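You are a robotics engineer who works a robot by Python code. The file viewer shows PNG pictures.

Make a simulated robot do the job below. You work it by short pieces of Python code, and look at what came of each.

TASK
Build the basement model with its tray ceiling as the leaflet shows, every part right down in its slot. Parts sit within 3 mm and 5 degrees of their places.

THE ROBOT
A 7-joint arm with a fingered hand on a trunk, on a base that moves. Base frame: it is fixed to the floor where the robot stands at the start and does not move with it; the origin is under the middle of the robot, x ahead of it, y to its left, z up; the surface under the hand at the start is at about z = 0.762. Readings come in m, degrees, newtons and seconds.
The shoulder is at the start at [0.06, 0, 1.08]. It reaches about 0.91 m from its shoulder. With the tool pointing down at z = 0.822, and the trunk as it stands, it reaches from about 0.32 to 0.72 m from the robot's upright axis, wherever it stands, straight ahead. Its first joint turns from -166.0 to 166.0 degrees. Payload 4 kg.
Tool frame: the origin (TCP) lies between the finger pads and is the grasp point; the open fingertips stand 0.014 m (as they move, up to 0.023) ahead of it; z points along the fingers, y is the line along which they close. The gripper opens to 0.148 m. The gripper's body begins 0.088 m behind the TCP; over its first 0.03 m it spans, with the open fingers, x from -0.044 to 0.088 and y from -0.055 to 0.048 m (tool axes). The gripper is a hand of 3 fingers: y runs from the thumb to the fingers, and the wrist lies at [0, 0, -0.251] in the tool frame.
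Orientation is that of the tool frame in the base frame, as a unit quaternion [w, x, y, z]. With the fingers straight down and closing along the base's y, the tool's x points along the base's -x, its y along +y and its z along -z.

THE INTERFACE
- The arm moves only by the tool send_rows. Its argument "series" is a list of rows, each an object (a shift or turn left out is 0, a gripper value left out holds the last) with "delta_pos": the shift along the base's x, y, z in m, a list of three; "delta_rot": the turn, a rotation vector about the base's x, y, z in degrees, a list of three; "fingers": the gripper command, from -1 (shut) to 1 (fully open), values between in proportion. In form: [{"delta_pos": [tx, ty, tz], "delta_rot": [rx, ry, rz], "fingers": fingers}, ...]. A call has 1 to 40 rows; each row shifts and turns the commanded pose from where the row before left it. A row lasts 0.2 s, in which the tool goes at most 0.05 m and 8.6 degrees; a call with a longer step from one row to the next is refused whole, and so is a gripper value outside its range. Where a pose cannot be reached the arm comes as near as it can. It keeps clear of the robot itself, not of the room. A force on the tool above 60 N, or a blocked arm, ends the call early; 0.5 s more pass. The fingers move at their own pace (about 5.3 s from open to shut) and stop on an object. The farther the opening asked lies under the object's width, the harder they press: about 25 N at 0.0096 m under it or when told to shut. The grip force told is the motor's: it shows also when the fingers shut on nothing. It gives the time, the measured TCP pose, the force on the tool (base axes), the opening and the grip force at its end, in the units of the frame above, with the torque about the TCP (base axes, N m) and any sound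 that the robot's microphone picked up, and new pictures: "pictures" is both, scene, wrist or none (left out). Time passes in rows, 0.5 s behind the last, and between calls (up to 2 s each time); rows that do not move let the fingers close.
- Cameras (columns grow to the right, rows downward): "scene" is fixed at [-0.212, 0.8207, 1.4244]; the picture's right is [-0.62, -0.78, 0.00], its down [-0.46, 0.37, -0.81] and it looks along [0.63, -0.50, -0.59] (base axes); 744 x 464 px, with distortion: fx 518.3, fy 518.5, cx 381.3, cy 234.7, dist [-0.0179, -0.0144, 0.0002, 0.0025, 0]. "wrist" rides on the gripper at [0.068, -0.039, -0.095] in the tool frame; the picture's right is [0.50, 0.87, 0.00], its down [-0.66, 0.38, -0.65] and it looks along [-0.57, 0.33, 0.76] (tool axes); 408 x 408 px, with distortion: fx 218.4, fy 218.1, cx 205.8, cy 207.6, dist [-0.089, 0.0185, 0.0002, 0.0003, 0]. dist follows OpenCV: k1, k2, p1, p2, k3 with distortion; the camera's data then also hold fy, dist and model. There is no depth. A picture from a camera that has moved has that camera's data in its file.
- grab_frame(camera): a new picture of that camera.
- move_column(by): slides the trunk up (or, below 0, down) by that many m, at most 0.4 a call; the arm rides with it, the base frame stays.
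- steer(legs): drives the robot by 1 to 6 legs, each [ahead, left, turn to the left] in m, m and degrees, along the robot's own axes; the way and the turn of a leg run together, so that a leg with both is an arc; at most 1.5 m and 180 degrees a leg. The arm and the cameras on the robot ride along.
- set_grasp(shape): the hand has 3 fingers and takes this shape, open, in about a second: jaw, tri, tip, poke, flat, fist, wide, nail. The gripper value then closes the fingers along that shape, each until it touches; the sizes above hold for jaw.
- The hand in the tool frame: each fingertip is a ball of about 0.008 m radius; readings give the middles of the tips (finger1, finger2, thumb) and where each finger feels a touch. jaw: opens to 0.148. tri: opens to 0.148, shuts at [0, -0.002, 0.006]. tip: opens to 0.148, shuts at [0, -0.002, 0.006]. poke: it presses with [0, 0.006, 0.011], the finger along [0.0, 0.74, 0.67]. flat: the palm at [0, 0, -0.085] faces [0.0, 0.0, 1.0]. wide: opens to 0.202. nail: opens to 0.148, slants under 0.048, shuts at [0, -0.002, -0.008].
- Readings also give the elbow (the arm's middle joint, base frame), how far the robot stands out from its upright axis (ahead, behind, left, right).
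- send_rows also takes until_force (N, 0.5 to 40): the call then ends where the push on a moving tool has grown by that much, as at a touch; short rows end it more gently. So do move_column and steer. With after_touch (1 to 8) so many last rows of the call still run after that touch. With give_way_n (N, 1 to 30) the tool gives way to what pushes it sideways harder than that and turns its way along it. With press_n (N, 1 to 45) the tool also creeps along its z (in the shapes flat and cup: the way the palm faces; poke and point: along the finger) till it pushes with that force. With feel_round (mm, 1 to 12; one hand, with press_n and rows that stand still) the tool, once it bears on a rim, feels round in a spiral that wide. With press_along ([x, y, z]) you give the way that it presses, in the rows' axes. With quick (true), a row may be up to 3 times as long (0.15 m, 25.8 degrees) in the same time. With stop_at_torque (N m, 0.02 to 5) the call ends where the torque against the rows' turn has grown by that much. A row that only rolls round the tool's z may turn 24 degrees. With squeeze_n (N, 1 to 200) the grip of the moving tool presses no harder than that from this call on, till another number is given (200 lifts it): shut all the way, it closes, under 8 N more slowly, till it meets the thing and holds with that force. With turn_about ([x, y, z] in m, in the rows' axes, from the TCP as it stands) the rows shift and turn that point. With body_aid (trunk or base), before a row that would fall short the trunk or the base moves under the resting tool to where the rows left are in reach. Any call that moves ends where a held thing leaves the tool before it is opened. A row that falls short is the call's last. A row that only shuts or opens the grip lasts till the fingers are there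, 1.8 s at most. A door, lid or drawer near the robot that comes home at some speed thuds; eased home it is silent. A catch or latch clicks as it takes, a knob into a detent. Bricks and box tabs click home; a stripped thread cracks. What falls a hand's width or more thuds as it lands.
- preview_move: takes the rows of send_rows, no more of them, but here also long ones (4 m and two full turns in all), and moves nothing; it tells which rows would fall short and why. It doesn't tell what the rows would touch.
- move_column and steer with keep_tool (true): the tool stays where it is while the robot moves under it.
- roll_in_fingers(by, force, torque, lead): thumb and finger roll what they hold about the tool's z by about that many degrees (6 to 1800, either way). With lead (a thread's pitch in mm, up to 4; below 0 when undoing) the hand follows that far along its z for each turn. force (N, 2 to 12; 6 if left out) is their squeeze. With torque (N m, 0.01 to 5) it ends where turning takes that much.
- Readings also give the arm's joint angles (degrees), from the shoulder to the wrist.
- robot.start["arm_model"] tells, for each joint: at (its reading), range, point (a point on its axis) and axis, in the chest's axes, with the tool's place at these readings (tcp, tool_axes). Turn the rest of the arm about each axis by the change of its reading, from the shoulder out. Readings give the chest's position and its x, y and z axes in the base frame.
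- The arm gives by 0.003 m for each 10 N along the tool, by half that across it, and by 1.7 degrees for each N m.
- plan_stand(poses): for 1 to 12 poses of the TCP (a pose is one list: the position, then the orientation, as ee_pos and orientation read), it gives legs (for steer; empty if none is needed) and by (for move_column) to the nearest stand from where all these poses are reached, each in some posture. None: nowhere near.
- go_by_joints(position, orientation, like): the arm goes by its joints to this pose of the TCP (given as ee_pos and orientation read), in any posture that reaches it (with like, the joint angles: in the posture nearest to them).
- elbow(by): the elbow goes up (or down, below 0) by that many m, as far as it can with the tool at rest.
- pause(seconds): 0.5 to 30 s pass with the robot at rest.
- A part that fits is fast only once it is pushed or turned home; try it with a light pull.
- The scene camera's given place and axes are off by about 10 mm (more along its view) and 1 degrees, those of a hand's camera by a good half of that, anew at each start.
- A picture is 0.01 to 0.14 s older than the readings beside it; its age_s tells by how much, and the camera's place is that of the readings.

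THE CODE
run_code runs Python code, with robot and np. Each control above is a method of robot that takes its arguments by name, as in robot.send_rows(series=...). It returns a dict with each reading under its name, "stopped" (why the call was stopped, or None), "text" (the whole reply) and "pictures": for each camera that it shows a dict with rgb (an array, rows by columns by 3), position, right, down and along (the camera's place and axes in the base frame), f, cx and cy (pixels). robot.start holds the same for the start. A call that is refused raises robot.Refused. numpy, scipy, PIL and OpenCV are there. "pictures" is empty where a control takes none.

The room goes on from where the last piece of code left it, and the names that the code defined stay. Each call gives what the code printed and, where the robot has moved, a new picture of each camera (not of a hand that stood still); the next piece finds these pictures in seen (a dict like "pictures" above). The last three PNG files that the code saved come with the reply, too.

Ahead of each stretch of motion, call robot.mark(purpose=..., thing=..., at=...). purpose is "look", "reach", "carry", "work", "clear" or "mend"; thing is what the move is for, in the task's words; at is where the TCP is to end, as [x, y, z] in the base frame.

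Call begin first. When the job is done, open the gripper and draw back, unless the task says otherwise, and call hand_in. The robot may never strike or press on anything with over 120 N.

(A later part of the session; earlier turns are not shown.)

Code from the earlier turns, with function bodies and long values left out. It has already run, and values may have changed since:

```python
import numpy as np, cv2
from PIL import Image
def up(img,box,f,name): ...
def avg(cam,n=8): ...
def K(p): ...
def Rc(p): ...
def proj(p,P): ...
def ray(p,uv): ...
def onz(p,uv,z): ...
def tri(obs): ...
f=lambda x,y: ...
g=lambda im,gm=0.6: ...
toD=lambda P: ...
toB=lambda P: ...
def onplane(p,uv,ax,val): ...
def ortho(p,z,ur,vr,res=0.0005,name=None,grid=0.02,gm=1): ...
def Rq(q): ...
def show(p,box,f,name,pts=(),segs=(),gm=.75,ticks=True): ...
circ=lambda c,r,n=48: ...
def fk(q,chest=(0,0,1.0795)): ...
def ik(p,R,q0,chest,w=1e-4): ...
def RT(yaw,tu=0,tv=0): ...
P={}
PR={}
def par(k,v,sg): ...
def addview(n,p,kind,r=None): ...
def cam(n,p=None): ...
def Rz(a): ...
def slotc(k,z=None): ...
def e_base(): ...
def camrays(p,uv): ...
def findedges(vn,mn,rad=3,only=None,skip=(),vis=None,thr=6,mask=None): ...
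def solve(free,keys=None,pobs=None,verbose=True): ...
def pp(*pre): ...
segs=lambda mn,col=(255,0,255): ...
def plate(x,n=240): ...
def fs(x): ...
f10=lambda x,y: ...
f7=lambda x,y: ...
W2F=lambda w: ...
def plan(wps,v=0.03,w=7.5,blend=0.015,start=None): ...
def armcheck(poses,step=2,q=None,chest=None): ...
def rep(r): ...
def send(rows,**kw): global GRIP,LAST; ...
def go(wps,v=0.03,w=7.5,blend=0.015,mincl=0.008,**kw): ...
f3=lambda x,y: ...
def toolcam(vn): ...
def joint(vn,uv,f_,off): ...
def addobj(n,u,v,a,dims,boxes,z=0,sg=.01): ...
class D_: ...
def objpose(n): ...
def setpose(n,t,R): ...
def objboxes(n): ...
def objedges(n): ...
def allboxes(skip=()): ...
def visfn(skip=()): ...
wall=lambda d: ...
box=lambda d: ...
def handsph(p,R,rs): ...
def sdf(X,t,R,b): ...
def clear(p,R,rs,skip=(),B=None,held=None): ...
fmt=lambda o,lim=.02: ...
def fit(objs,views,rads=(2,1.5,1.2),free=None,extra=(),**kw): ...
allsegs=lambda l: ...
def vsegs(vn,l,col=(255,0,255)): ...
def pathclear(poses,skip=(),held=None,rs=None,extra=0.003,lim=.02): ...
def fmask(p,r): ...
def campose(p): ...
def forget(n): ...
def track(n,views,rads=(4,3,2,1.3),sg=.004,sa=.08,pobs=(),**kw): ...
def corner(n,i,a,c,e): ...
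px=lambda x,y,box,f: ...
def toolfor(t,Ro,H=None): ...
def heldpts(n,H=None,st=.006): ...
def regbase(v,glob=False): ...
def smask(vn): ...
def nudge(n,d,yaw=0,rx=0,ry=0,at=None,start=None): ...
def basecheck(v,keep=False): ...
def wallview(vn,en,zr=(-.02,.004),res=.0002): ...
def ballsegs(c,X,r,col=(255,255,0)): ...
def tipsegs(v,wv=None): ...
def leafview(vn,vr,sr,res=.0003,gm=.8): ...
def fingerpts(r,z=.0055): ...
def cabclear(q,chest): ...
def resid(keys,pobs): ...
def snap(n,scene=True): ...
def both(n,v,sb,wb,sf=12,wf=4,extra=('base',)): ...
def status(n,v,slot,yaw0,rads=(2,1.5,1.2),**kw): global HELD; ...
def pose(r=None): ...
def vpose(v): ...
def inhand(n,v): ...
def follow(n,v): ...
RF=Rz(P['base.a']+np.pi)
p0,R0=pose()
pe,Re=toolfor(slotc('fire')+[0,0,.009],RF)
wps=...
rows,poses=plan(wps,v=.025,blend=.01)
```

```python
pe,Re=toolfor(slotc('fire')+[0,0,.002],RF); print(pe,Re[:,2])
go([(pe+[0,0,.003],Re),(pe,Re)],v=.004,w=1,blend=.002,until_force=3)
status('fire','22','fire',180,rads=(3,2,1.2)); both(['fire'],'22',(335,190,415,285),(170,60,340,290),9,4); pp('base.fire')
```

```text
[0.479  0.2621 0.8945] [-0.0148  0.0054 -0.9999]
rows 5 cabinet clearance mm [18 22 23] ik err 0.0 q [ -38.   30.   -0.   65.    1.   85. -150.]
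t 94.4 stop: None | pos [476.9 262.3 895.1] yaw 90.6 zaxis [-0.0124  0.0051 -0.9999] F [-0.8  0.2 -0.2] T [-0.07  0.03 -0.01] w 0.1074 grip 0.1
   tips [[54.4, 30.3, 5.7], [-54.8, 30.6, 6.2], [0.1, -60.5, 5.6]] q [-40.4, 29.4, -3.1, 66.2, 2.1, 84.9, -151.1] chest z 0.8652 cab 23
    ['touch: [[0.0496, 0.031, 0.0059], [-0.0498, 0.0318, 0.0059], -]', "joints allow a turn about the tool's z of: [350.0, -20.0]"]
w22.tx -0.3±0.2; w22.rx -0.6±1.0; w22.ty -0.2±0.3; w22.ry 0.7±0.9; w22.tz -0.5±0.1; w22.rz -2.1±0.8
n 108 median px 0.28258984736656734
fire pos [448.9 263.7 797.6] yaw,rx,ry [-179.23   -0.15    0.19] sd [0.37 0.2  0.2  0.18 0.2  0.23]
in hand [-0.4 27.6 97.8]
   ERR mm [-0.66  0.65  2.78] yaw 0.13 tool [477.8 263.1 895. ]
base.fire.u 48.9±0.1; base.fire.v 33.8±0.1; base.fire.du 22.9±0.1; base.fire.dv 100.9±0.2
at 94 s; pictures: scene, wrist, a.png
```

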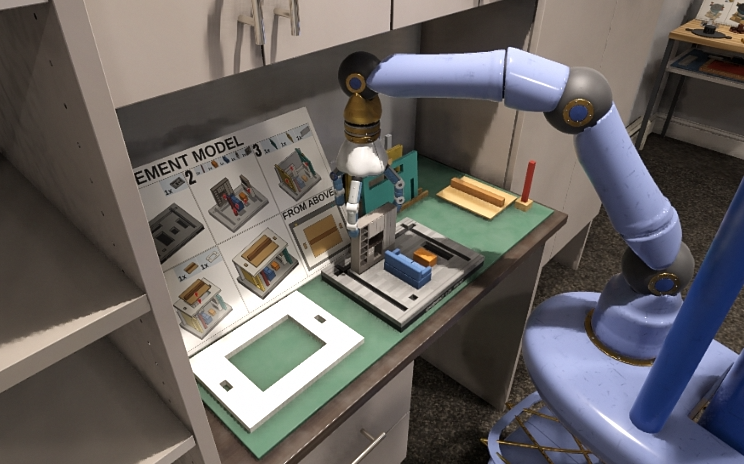

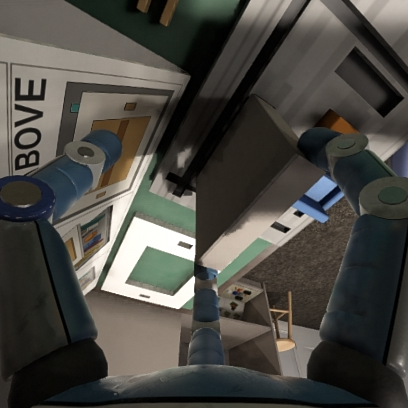

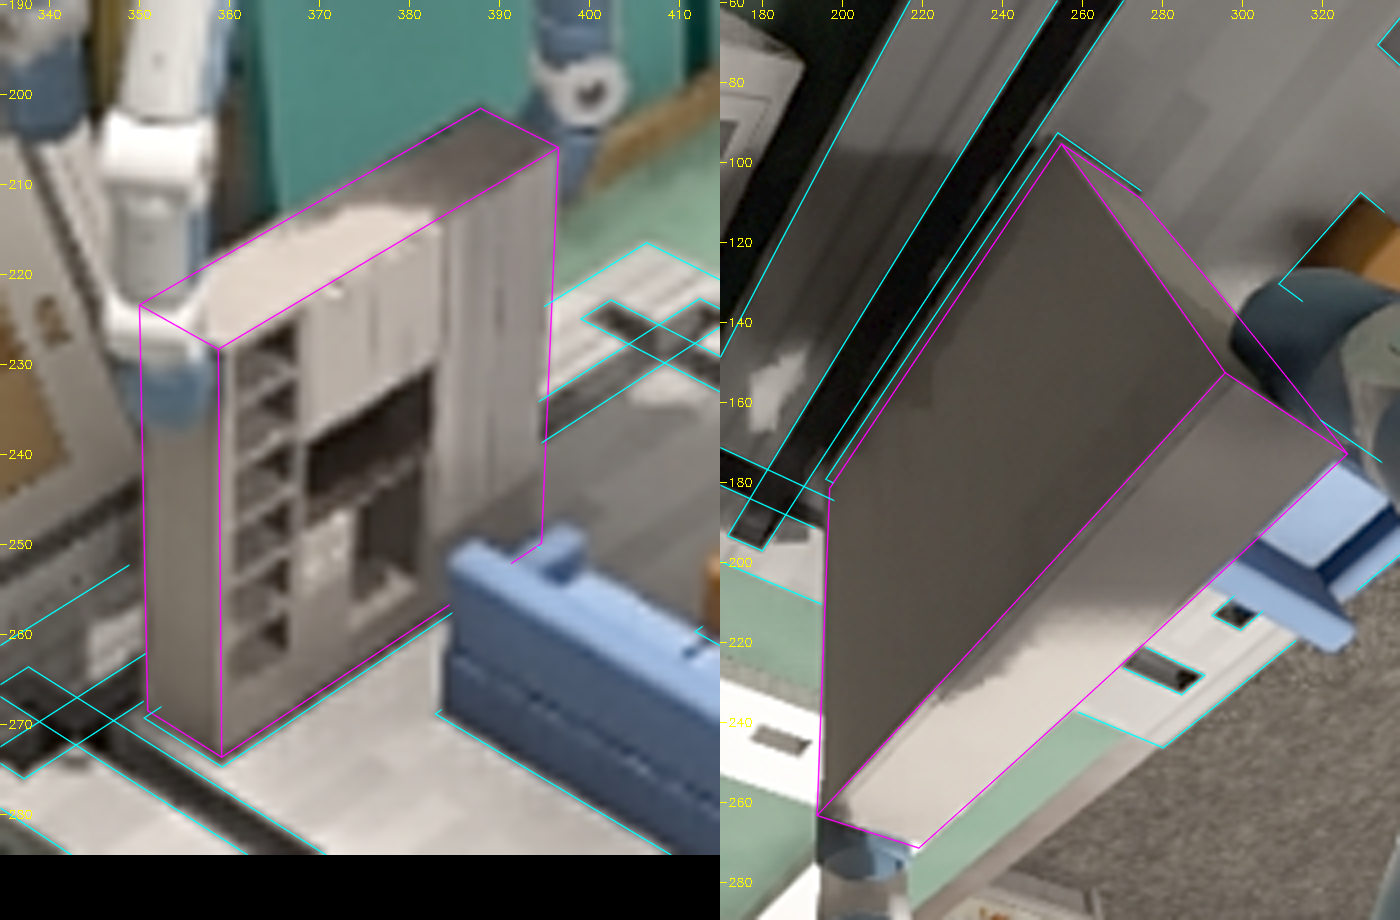

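```python
p1,R1=nudge('fire',[.5,-.6,-1],-.1)
go([(p1,R1),(p1-[0,0,.0135],R1)],v=.003,w=2,blend=0,until_force=3)
status('fire','23','fire',180,rads=(3,2,1.2)); both(['fire'],'23',(335,190,415,285),(170,60,340,290),9,4)
```

```text
rows 7 cabinet clearance mm [25 29 33 34] ik err 0.0 q [ -39.   30.   -0.   68.    1.   83. -150.]
t 95.5 stop: stopped in row 3: the force on the tool changed by as much as was asked; the commanded pose now lies on the row's line, as far along as the tool got | pos [477.2 262.  894.8] yaw 90.5 zaxis [-0.0124  0.0051 -0.9999] F [-0.9 -0.5  1.2] T [-0.07  0.04  0.01] w 0.1079 grip 0.1
   tips [[54.2, 32.1, 6.4], [-54.8, 30.6, 6.2], [0.1, -60.5, 5.6]] q [-40.3, 29.5, -3.0, 66.1, 2.1, 85.0, -151.1] chest z 0.8651 cab 23
    ['touch: [[0.0498, 0.0318, 0.0063], [-0.0504, 0.031, 0.0059], -]', "joints allow a turn about the tool's z of: [350.0, -20.0]", "stopped in row 3: the force on the tool changed by as much as was asked; the commanded pose now lies on the row's line, as far along as the tool got"]
w23.tx -0.1±0.2; w23.rx -1.2±1.0; w23.ty -0.5±0.3; w23.ry -0.2±0.9; w23.tz -0.5±0.1; w23.rz -1.3±0.8
n 112 median px 0.10162262896766802
fire pos [451.  263.1 797.7] yaw,rx,ry [-179.41   -0.12    1.48] sd [0.31 0.18 0.18 0.17 0.18 0.21]
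in hand [-0.2 25.6 97.5]
   ERR mm [1.45 0.08 2.8 ] yaw -0.05 tool [478.1 262.8 894.8]
at 96 s; pictures: scene, wrist, a.png
```

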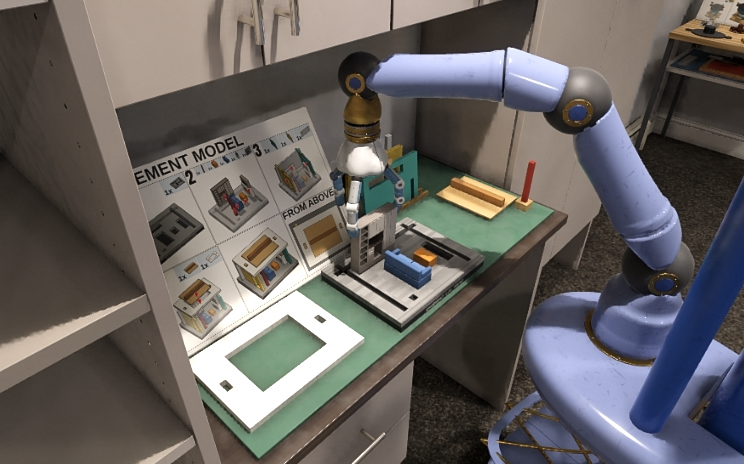

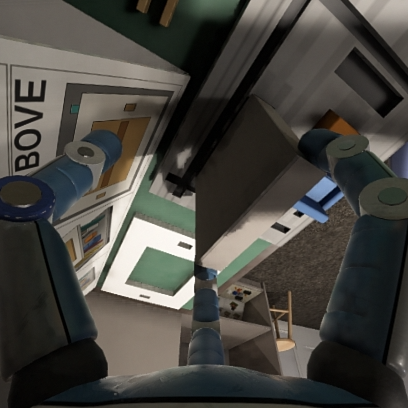

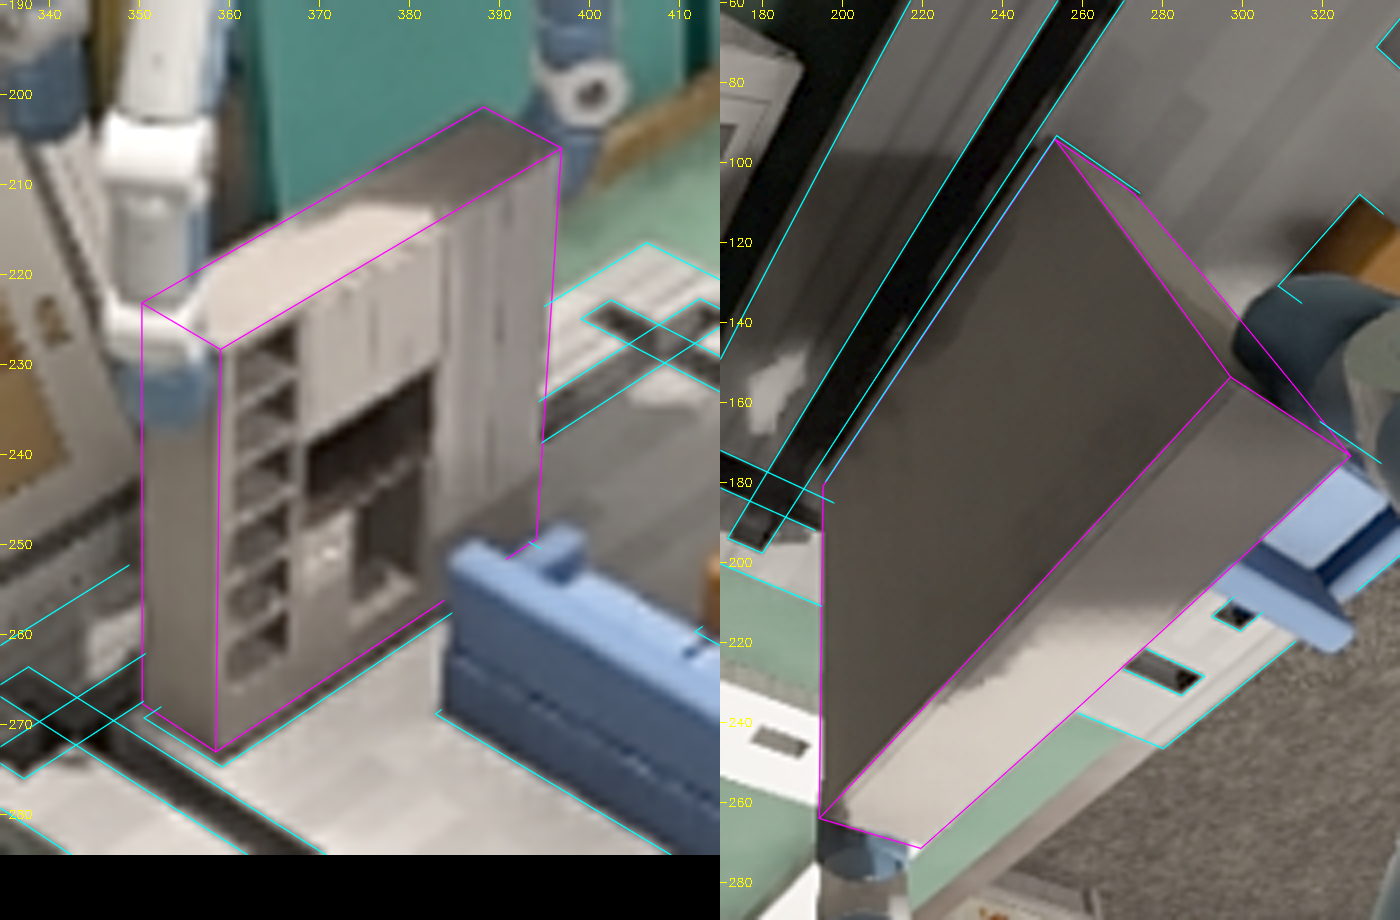

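```python
Image.fromarray(np.hstack([show(cam('s'+v),(342,240,400,282),10,None,gm=.7) for v in ('21','22','23')])).save('a.png')
Image.fromarray(np.hstack([show(cam('w'+v),(185,80,285,200),6,None,gm=.4) for v in ('21','22','23')])).save('b.png')
Image.fromarray(np.hstack([wallview('w15','fire.near'),wallview('w15','fire.right'),wallview('w1','fire.far'),wallview('w21','tv.near')])).save('c.png')
```

```text
at 96 s; pictures: a.png, b.png, c.png
```

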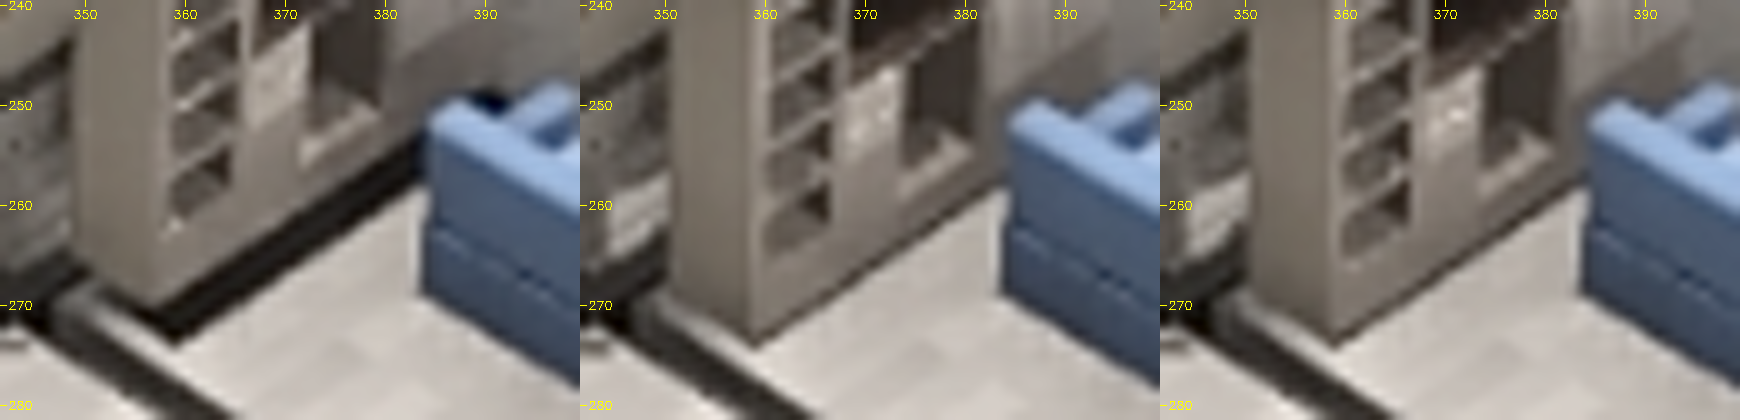

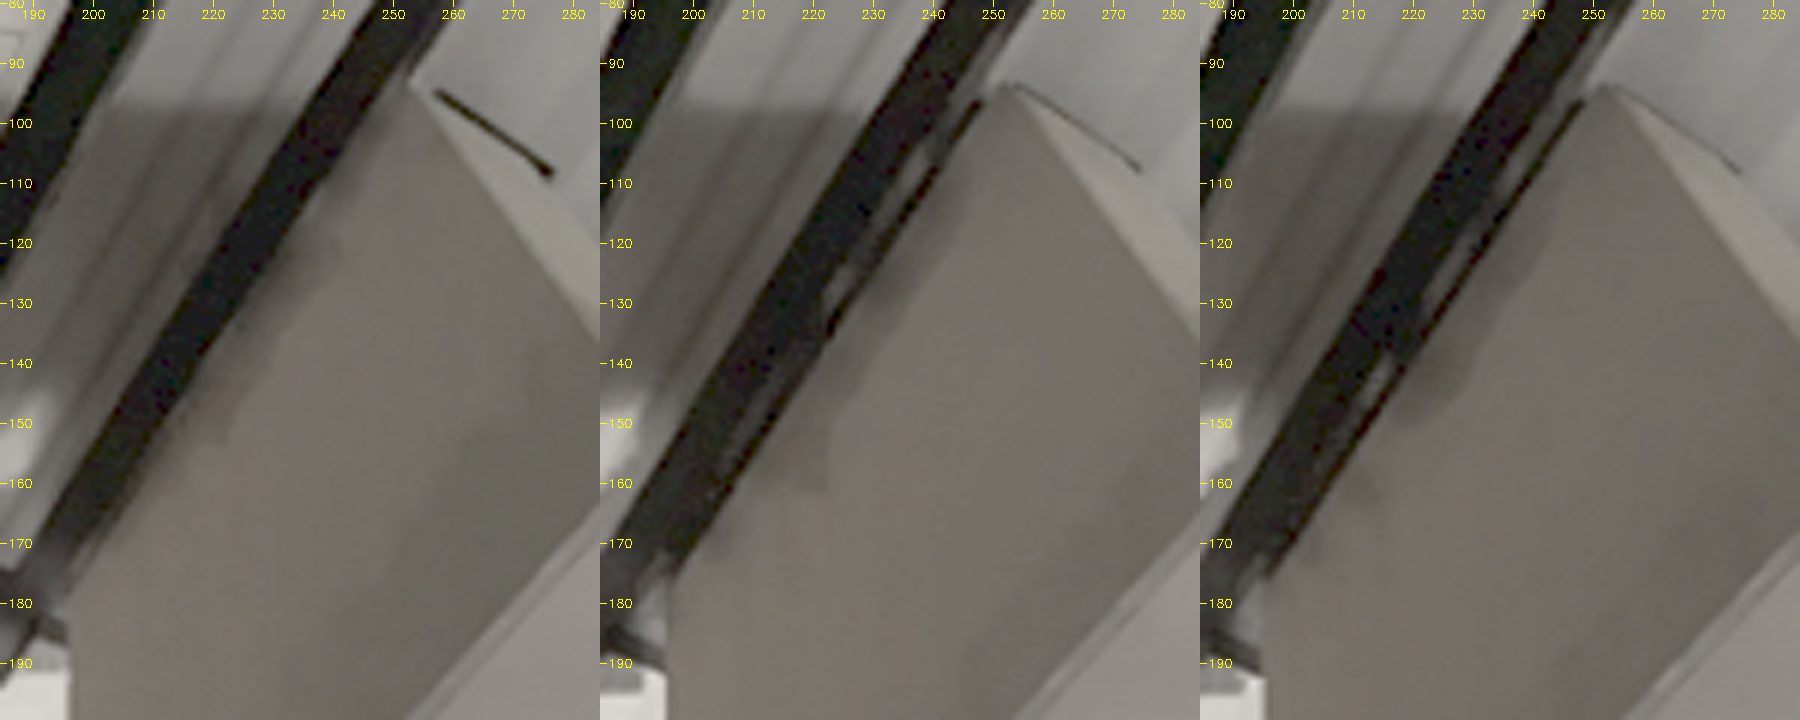

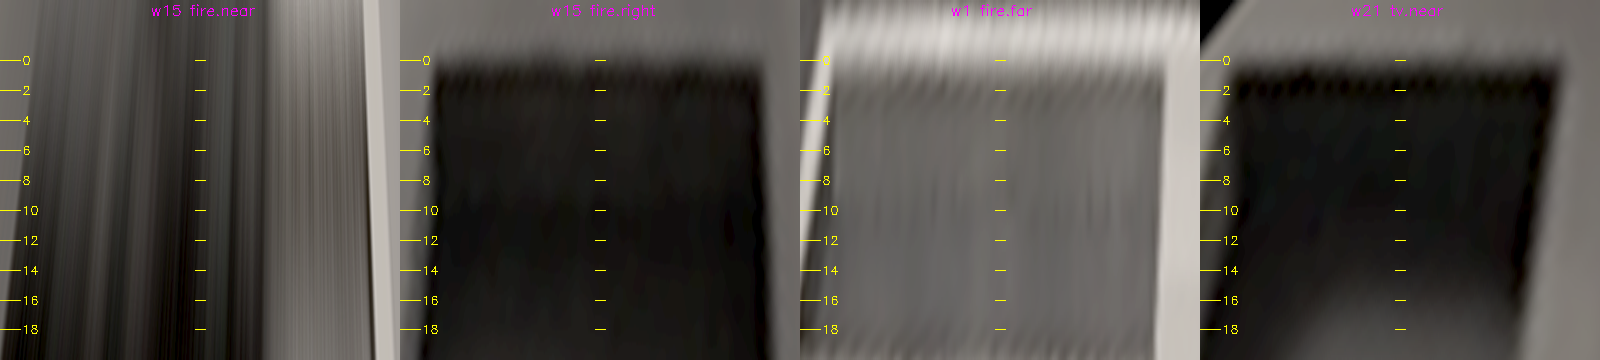

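```python
dz=P['mat.z']-.7715; P['mat.z']=.7715; PR['mat.z']=(.7715,1e-6)
for n,ks in dict(teal=['h'],yel=['h'],gray=['h','nh'],fire=['h'],tv=['h','H'],tray=['h','H'],post=['h'],hold=['h'],rails=['h']).items():
    for k in ks: P[n+'.'+k]+=dz; PR[n+'.'+k]=(P[n+'.'+k],PR[n+'.'+k][1])
for n in ('sofa','table','leaf'): P[n+'.z']+=dz
HELD=inhand('fire','w23')
p0,R0=pose(); p1=p0+[.0009,.0003,.0012]
go([(p1,R0),(p1-[0,0,.001],R0),(p1-[0,0,.0135],R0)],v=.002,w=2,blend=0,until_force=4)
status('fire','24','fire',180,rads=(3,2,1.2)); both(['fire'],'24',(335,190,415,285),(170,60,340,290),9,4)
```

```text
in hand [-0.2 25.6 99.9]
rows 10 cabinet clearance mm [22 25 28 31 32 32] ik err 0.0 q [ -39.   30.   -0.   67.    1.   83. -150.]
t 97.1 stop: stopped in row 5: the force on the tool changed by as much as was asked; the commanded pose now lies on the row's line, as far along as the tool got | pos [478.7 261.1 893.4] yaw 90.5 zaxis [-0.0124  0.0051 -0.9999] F [-0.4  0.3  2. ] T [-0.06  0.02  0.  ] w 0.1083 grip 0.1
   tips [[54.2, 32.1, 6.4], [-55.4, 32.4, 5.4], [0.1, -60.5, 5.6]] q [-40.1, 29.6, -2.9, 65.9, 2.1, 85.0, -151.1] chest z 0.8651 cab 23
    ['touch: [[0.0501, 0.0323, 0.0058], [-0.0497, 0.0323, 0.0059], -]', "joints allow a turn about the tool's z of: [350.0, -20.0]", "stopped in row 5: the force on the tool changed by as much as was asked; the commanded pose now lies on the row's line, as far along as the tool got"]
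w24.tx 0.4±0.2; w24.rx -0.2±1.0; w24.ty -0.8±0.3; w24.ry 0.1±0.9; w24.tz 0.1±0.1; w24.rz -0.2±0.8
n 93 median px 0.11881053669715572
fire pos [449.8 262.6 794.5] yaw,rx,ry [-178.66   -0.19    0.42] sd [0.47 0.33 0.19 0.19 0.25 0.27]
in hand [  0.   28.3 100. ]
   ERR mm [ 0.23 -0.39 -0.38] yaw 0.69 tool [479.6 262.4 894. ]
at 97 s; pictures: scene, wrist, a.png
```

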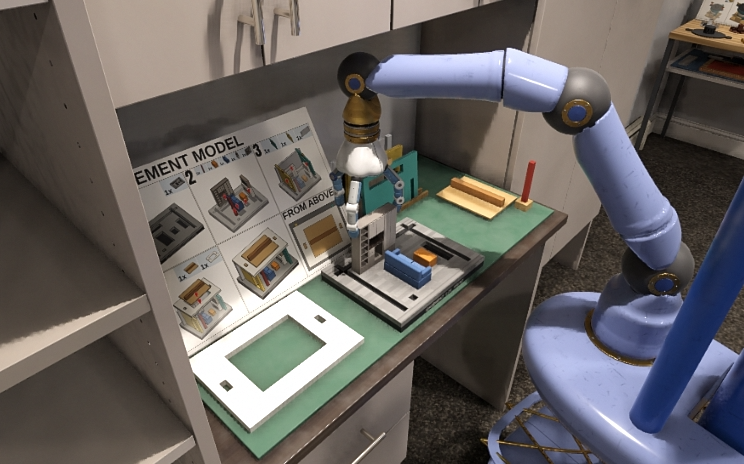

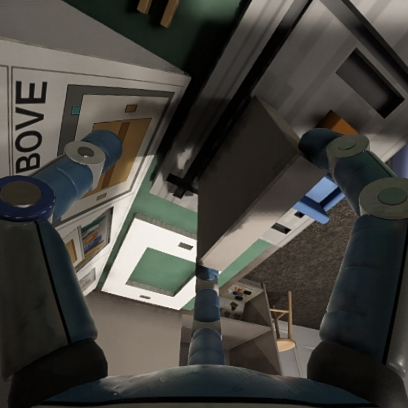

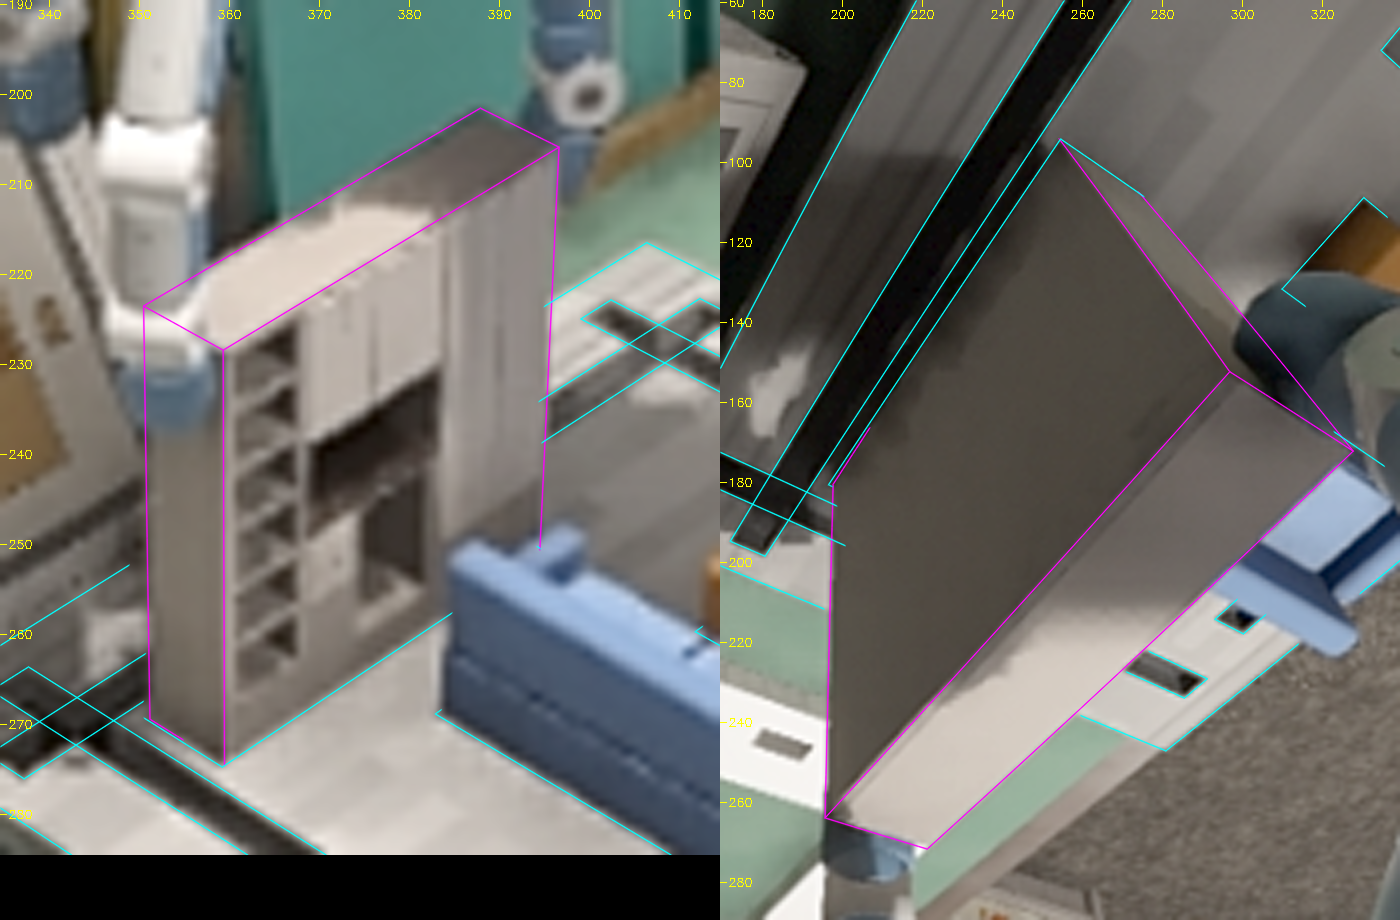

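```python
Image.fromarray(np.hstack([show(cam('s'+v),(342,240,400,282),14,None,gm=.7) for v in ('23','24')])).save('a.png')
Image.fromarray(np.hstack([show(cam('w'+v),(185,80,285,200),8,None,gm=.4) for v in ('23','24')])).save('b.png')
sc_=slotc('fire')
Image.fromarray(np.vstack([ortho(cam(v),P['base.z'],(sc_[0]-.018,sc_[0]+.03),(sc_[1]-.06,sc_[1]+.06),.0001,None,0,.45)[::2] for v in ('w14','w23','w24','s17','s24')])).save('c.png')
```

```text
at 97 s; pictures: a.png, b.png, c.png
```

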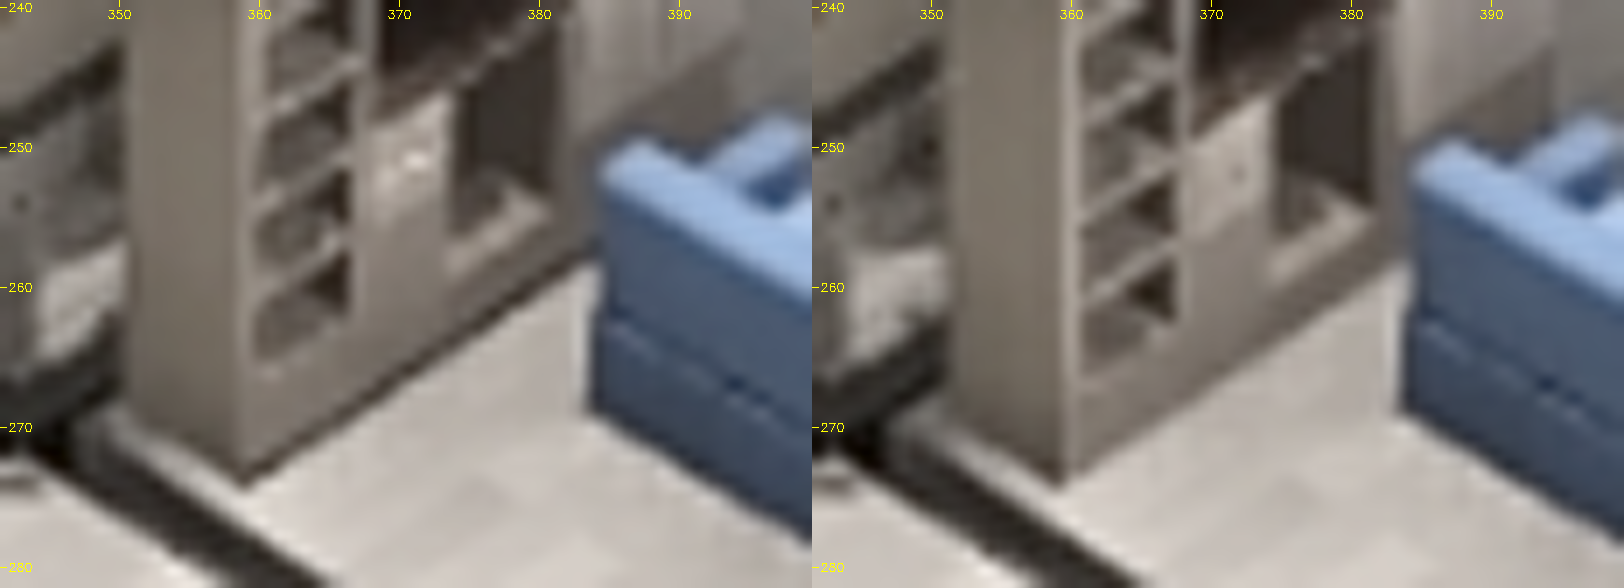

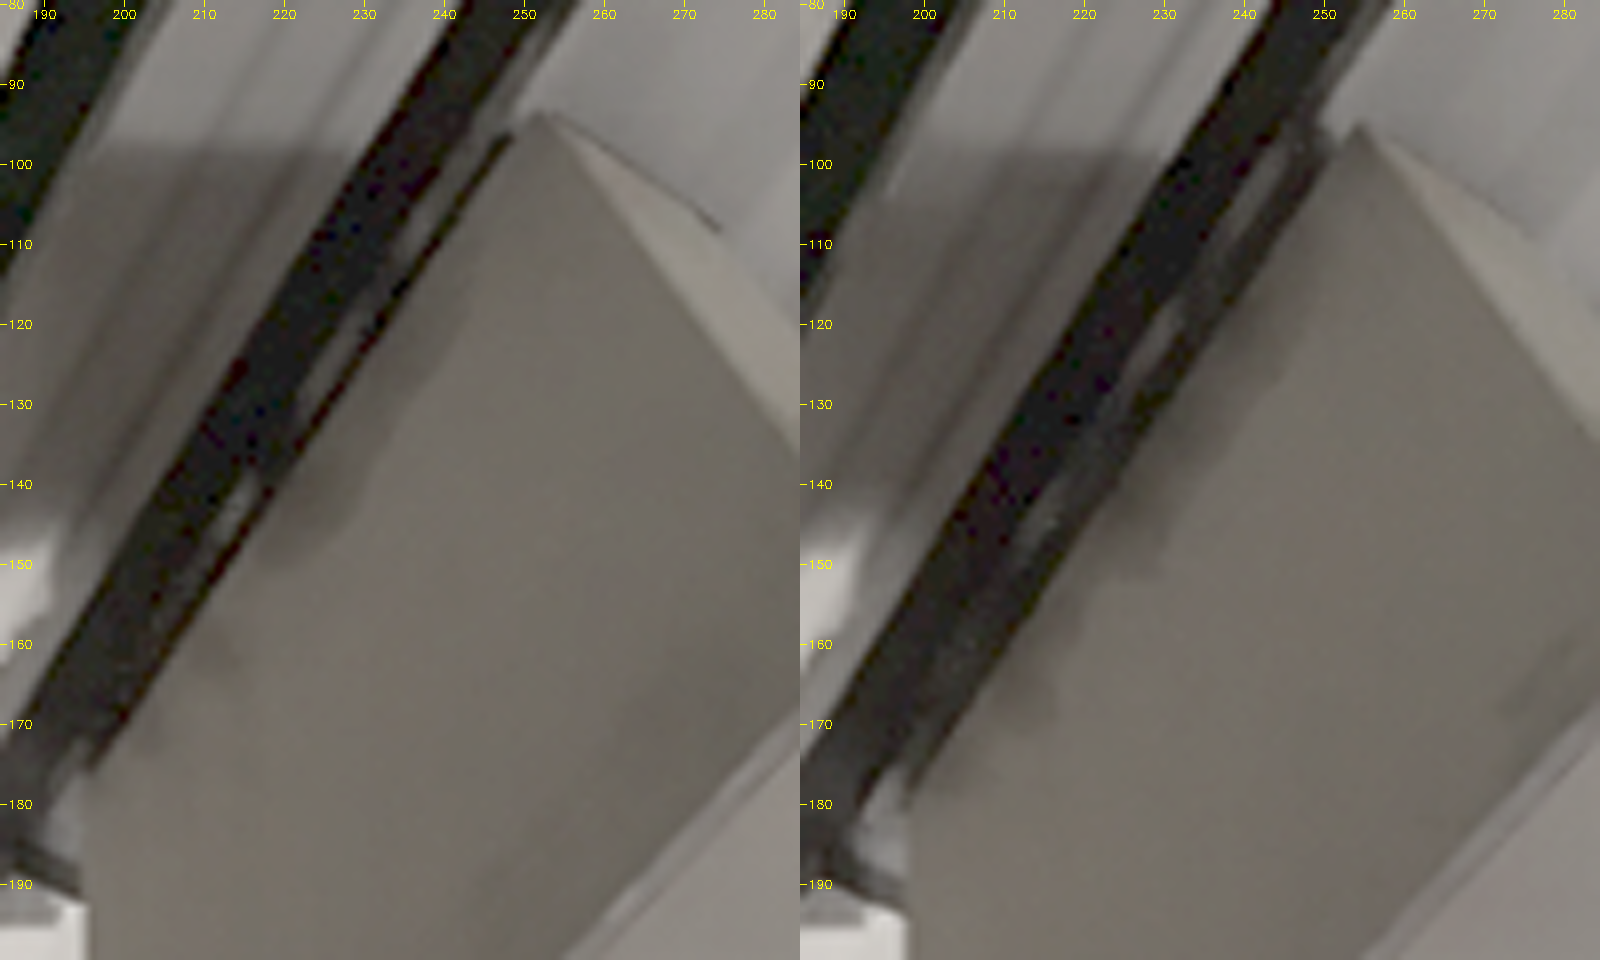

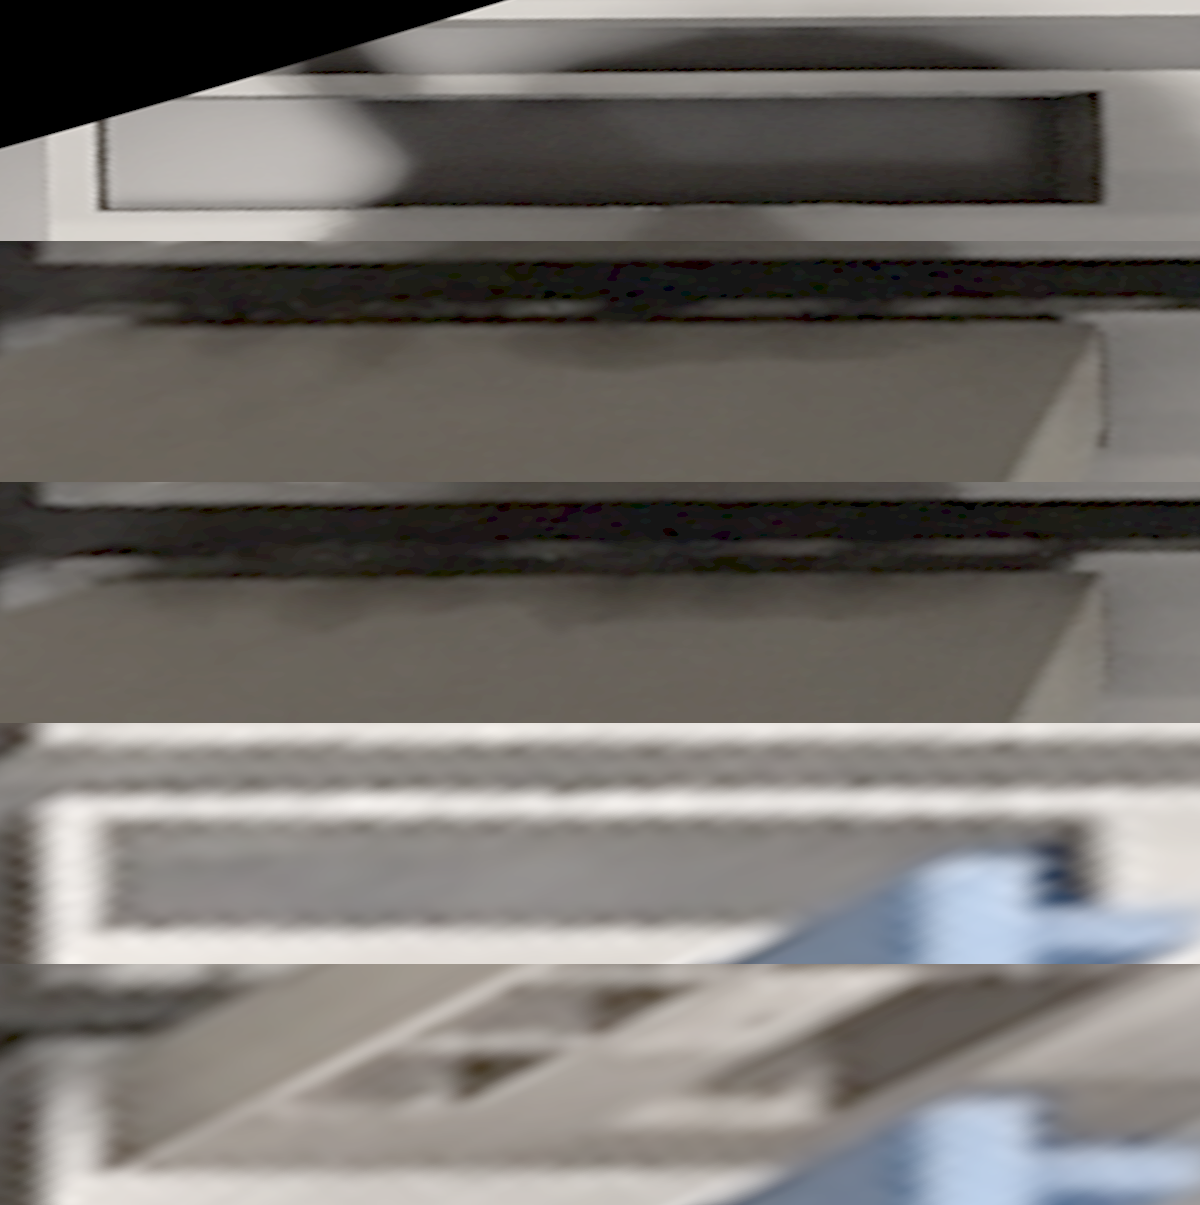

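```python
PK=('u','v','z','a','rx','ry')
follow('fire','w21'); track('fire',['w21','s21'],(3,2,1.5))
for k in ('x','y','h'): PR['fire.'+k]=(P['fire.'+k],.002)
fit(['fire'],['w21','s21'],(2,1.5,1.2),free=['fire.'+k for k in PK+('x','y','h')]); forget('fire'); pp('fire'); print(objpose('fire')[0]-slotc('fire'))
both(['fire'],'21',(335,190,415,285),(170,60,340,290),9,4)
for v in ('21','22','23','24'):
    follow('fire','w'+v); track('fire',['w'+v,'s'+v],(2,1.5,1.2),skip=['0.z0']); print(v,(objpose('fire')[0]-slotc('fire'))*1000); inhand('fire','w'+v)
```

```text
n 123 median px 0.11498929667024814
fire pos [455.8 263.6 802.4] yaw,rx,ry [-178.77   -0.39    3.  ] sd [0.19 0.16 0.17 0.16 0.15 0.13]
n 123 median px 0.09621648886205438
fire.u 455.8±0.2; fire.v 263.8±0.2; fire.a -3118.6±3.6; fire.z 30.6±0.4; fire.rx -6.9±2.6; fire.ry 51.7±2.4; fire.x 21.4±0.2; fire.y 100.5±0.4; fire.h 105.7±0.4
[0.0062 0.0008 0.0072]
n 95 median px 0.14862891356395738
fire pos [456.3 263.8 803.3] yaw,rx,ry [-178.74   -0.33    3.79] sd [0.46 0.27 0.2  0.2  0.2  0.27]
21 [6.6578 0.7997 8.4257]
in hand [-0.6 25.7 99.5]
n 89 median px 0.11063464182689309
fire pos [451.1 263.6 796.4] yaw,rx,ry [-178.86   -0.03    1.93] sd [0.47 0.31 0.2  0.2  0.25 0.27]
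22 [1.4834 0.6052 1.5205]
in hand [-0.4 25.4 99. ]
n 96 median px 0.11599828016627795
fire pos [451.3 263.2 795. ] yaw,rx,ry [-179.18   -0.07    1.53] sd [0.49 0.28 0.19 0.2  0.2  0.29]
23 [1.7005 0.2069 0.156 ]
in hand [ -0.3  25.4 100.2]
n 96 median px 0.11212844254829002
fire pos [449.6 262.7 794. ] yaw,rx,ry [-178.46   -0.04    0.33] sd [0.47 0.32 0.19 0.19 0.22 0.27]
24 [ 0.0549 -0.299  -0.8282]
in hand [ -0.1  28.5 100.4]
at 97 s; pictures: a.png
```

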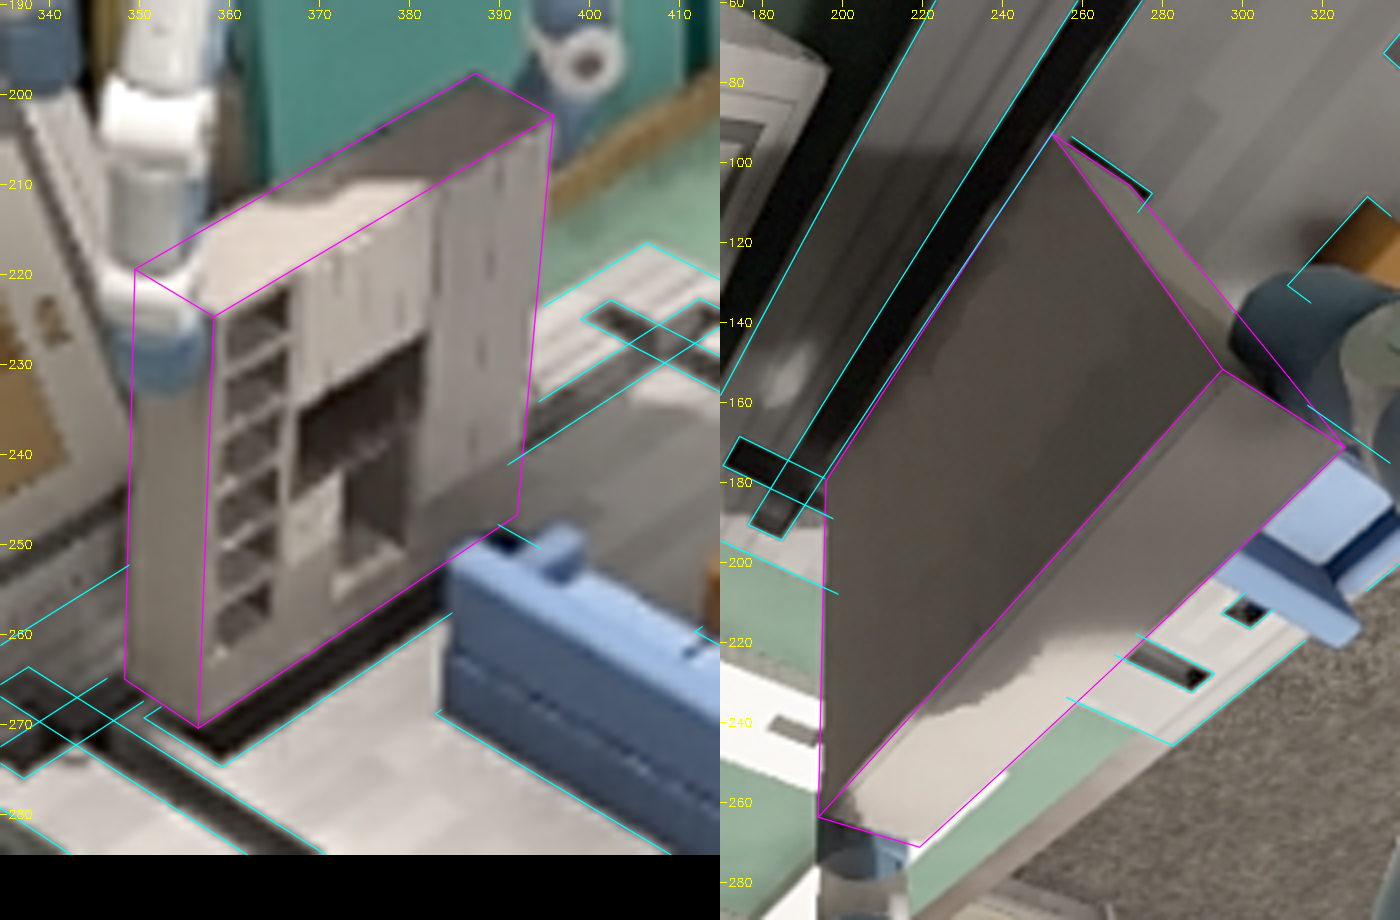

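```python
HELD=inhand('fire','w24')
p1,R1=nudge('fire',[-.1,.5,1.3],-.8)
go([(p1,R1),(p1-[0,0,.001],R1),(p1-[0,0,.013],R1)],v=.002,w=1,blend=0,until_force=4)
status('fire','25','fire',180,skip=['0.z0']); both(['fire'],'25',(335,190,415,285),(170,60,340,290),7,3)
```

```text
in hand [ -0.1  28.5 100.4]
rows 10 cabinet clearance mm [23 25 28 31 32 32] ik err 0.0 q [ -38.   30.   -0.   67.    1.   83. -149.]
t 99.7 stop: stopped in row 10: the force on the tool changed by as much as was asked; the commanded pose now lies on the row's line, as far along as the tool got | pos [477.9 261.5 884.9] yaw 89.5 zaxis [-0.0167  0.0041 -0.9999] F [0.4 0.6 2.3] T [-0.03  0.05  0.04] w 0.1083 grip 0.2
   tips [[54.0, 31.1, 5.6], [-55.4, 32.4, 5.4], [0.1, -60.5, 5.6]] q [-40.1, 29.7, -2.8, 67.3, 2.1, 83.7, -150.1] chest z 0.8651 cab 30
    ['touch: [[0.0501, 0.0312, 0.0062], [-0.0498, 0.0316, 0.0055], -]', "joints allow a turn about the tool's z of: [350.0, -30.0]", "stopped in row 10: the force on the tool changed by as much as was asked; the commanded pose now lies on the row's line, as far along as the tool got"]
w25.tx 0.2±0.2; w25.rx -1.5±0.9; w25.ty 0.4±0.2; w25.ry 0.0±0.9; w25.tz -0.5±0.1; w25.rz 0.9±0.8
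n 92 median px 0.12104184924032733
fire pos [449.2 262.9 785.3] yaw,rx,ry [-179.62   -0.16    0.1 ] sd [0.51 0.34 0.18 0.19 0.26 0.3 ]
in hand [ -0.3  28.2 100. ]
   ERR mm [-0.39 -0.11 -9.56] yaw -0.26 tool [479.2 262.  884.7]
at 100 s; pictures: scene, wrist, a.png
```

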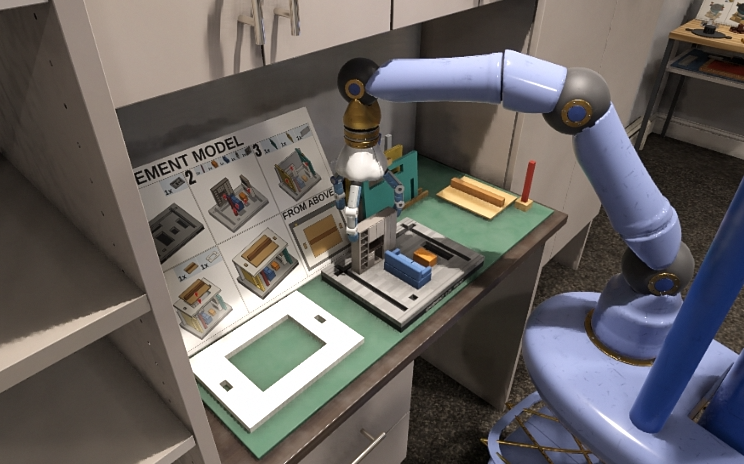

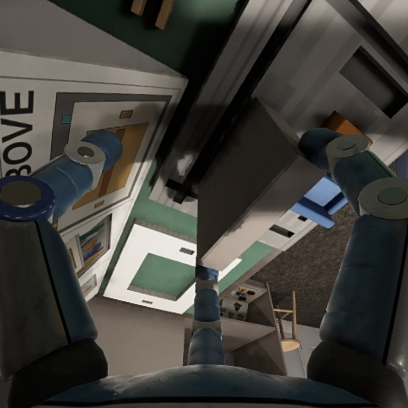

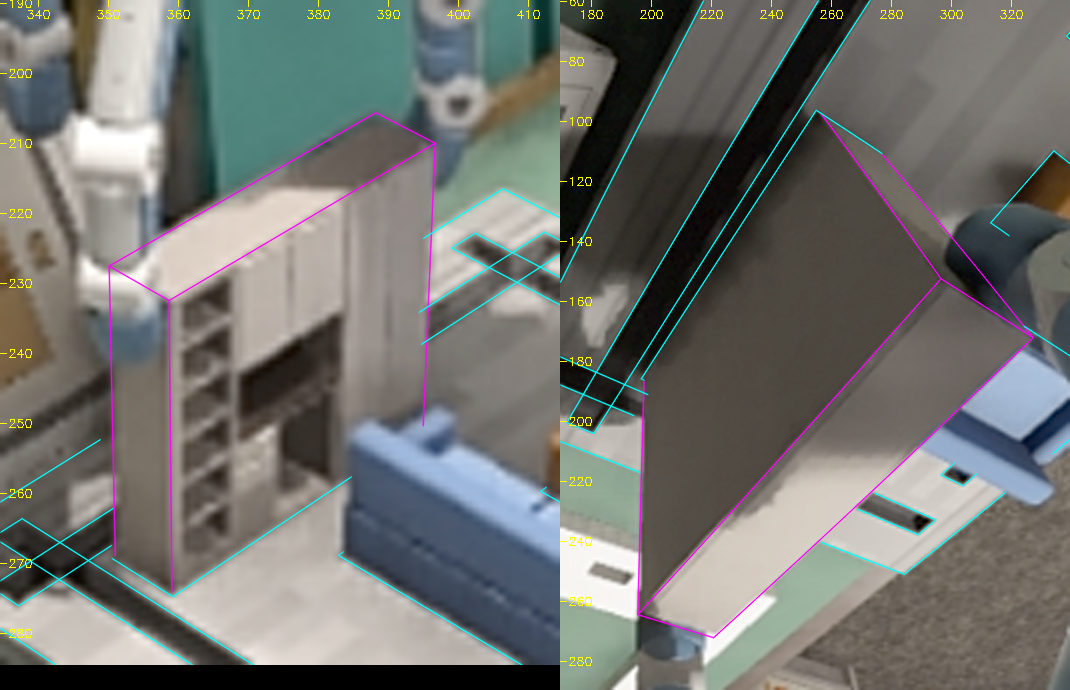

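```python
basecheck('s25')
for nm,ob in [('top right back',[('w17',np.array([274.8,34.5])),('w18',f3(835,110))]),('top left back',[('s0',f10(408,595)),('w0',f7(375,432))]),('console right back',[('w17',np.array([246,38.7])),('w18',f3(775,150))])]:
    X,e=tri([(cam(a),b) for a,b in ob]); print(nm,toD(X),e)
c=cam('s0'); print(onplane(c,[f10(370,783),f10(372,1010),f10(408,595),f10(640,600)],0,.595))
Image.fromarray(np.hstack([show(cam('w18'),(210,0,310,60),9,None,gm=.4),show(cam('s0'),(350,165,395,225),9,None,gm=.6),show(cam('w2'),(140,250,200,310),9,None,gm=.5)])).save('a.png')
```

```text
base shift mm,mm,mrad [ 0.06 -0.03 -0.44]
top right back [0.5913 0.1021 0.8682] [0.64, 0.78]
top left back [0.5894 0.1576 0.8735] [0.23, 0.26]
console right back [0.5971 0.0966 0.8216] [0.0, 0.0]
[[0.595  0.1645 0.828 ]
 [0.595  0.1649 0.7689]
 [0.595  0.1524 0.8696]
 [0.595  0.0793 0.8385]]
at 100 s; pictures: a.png
```

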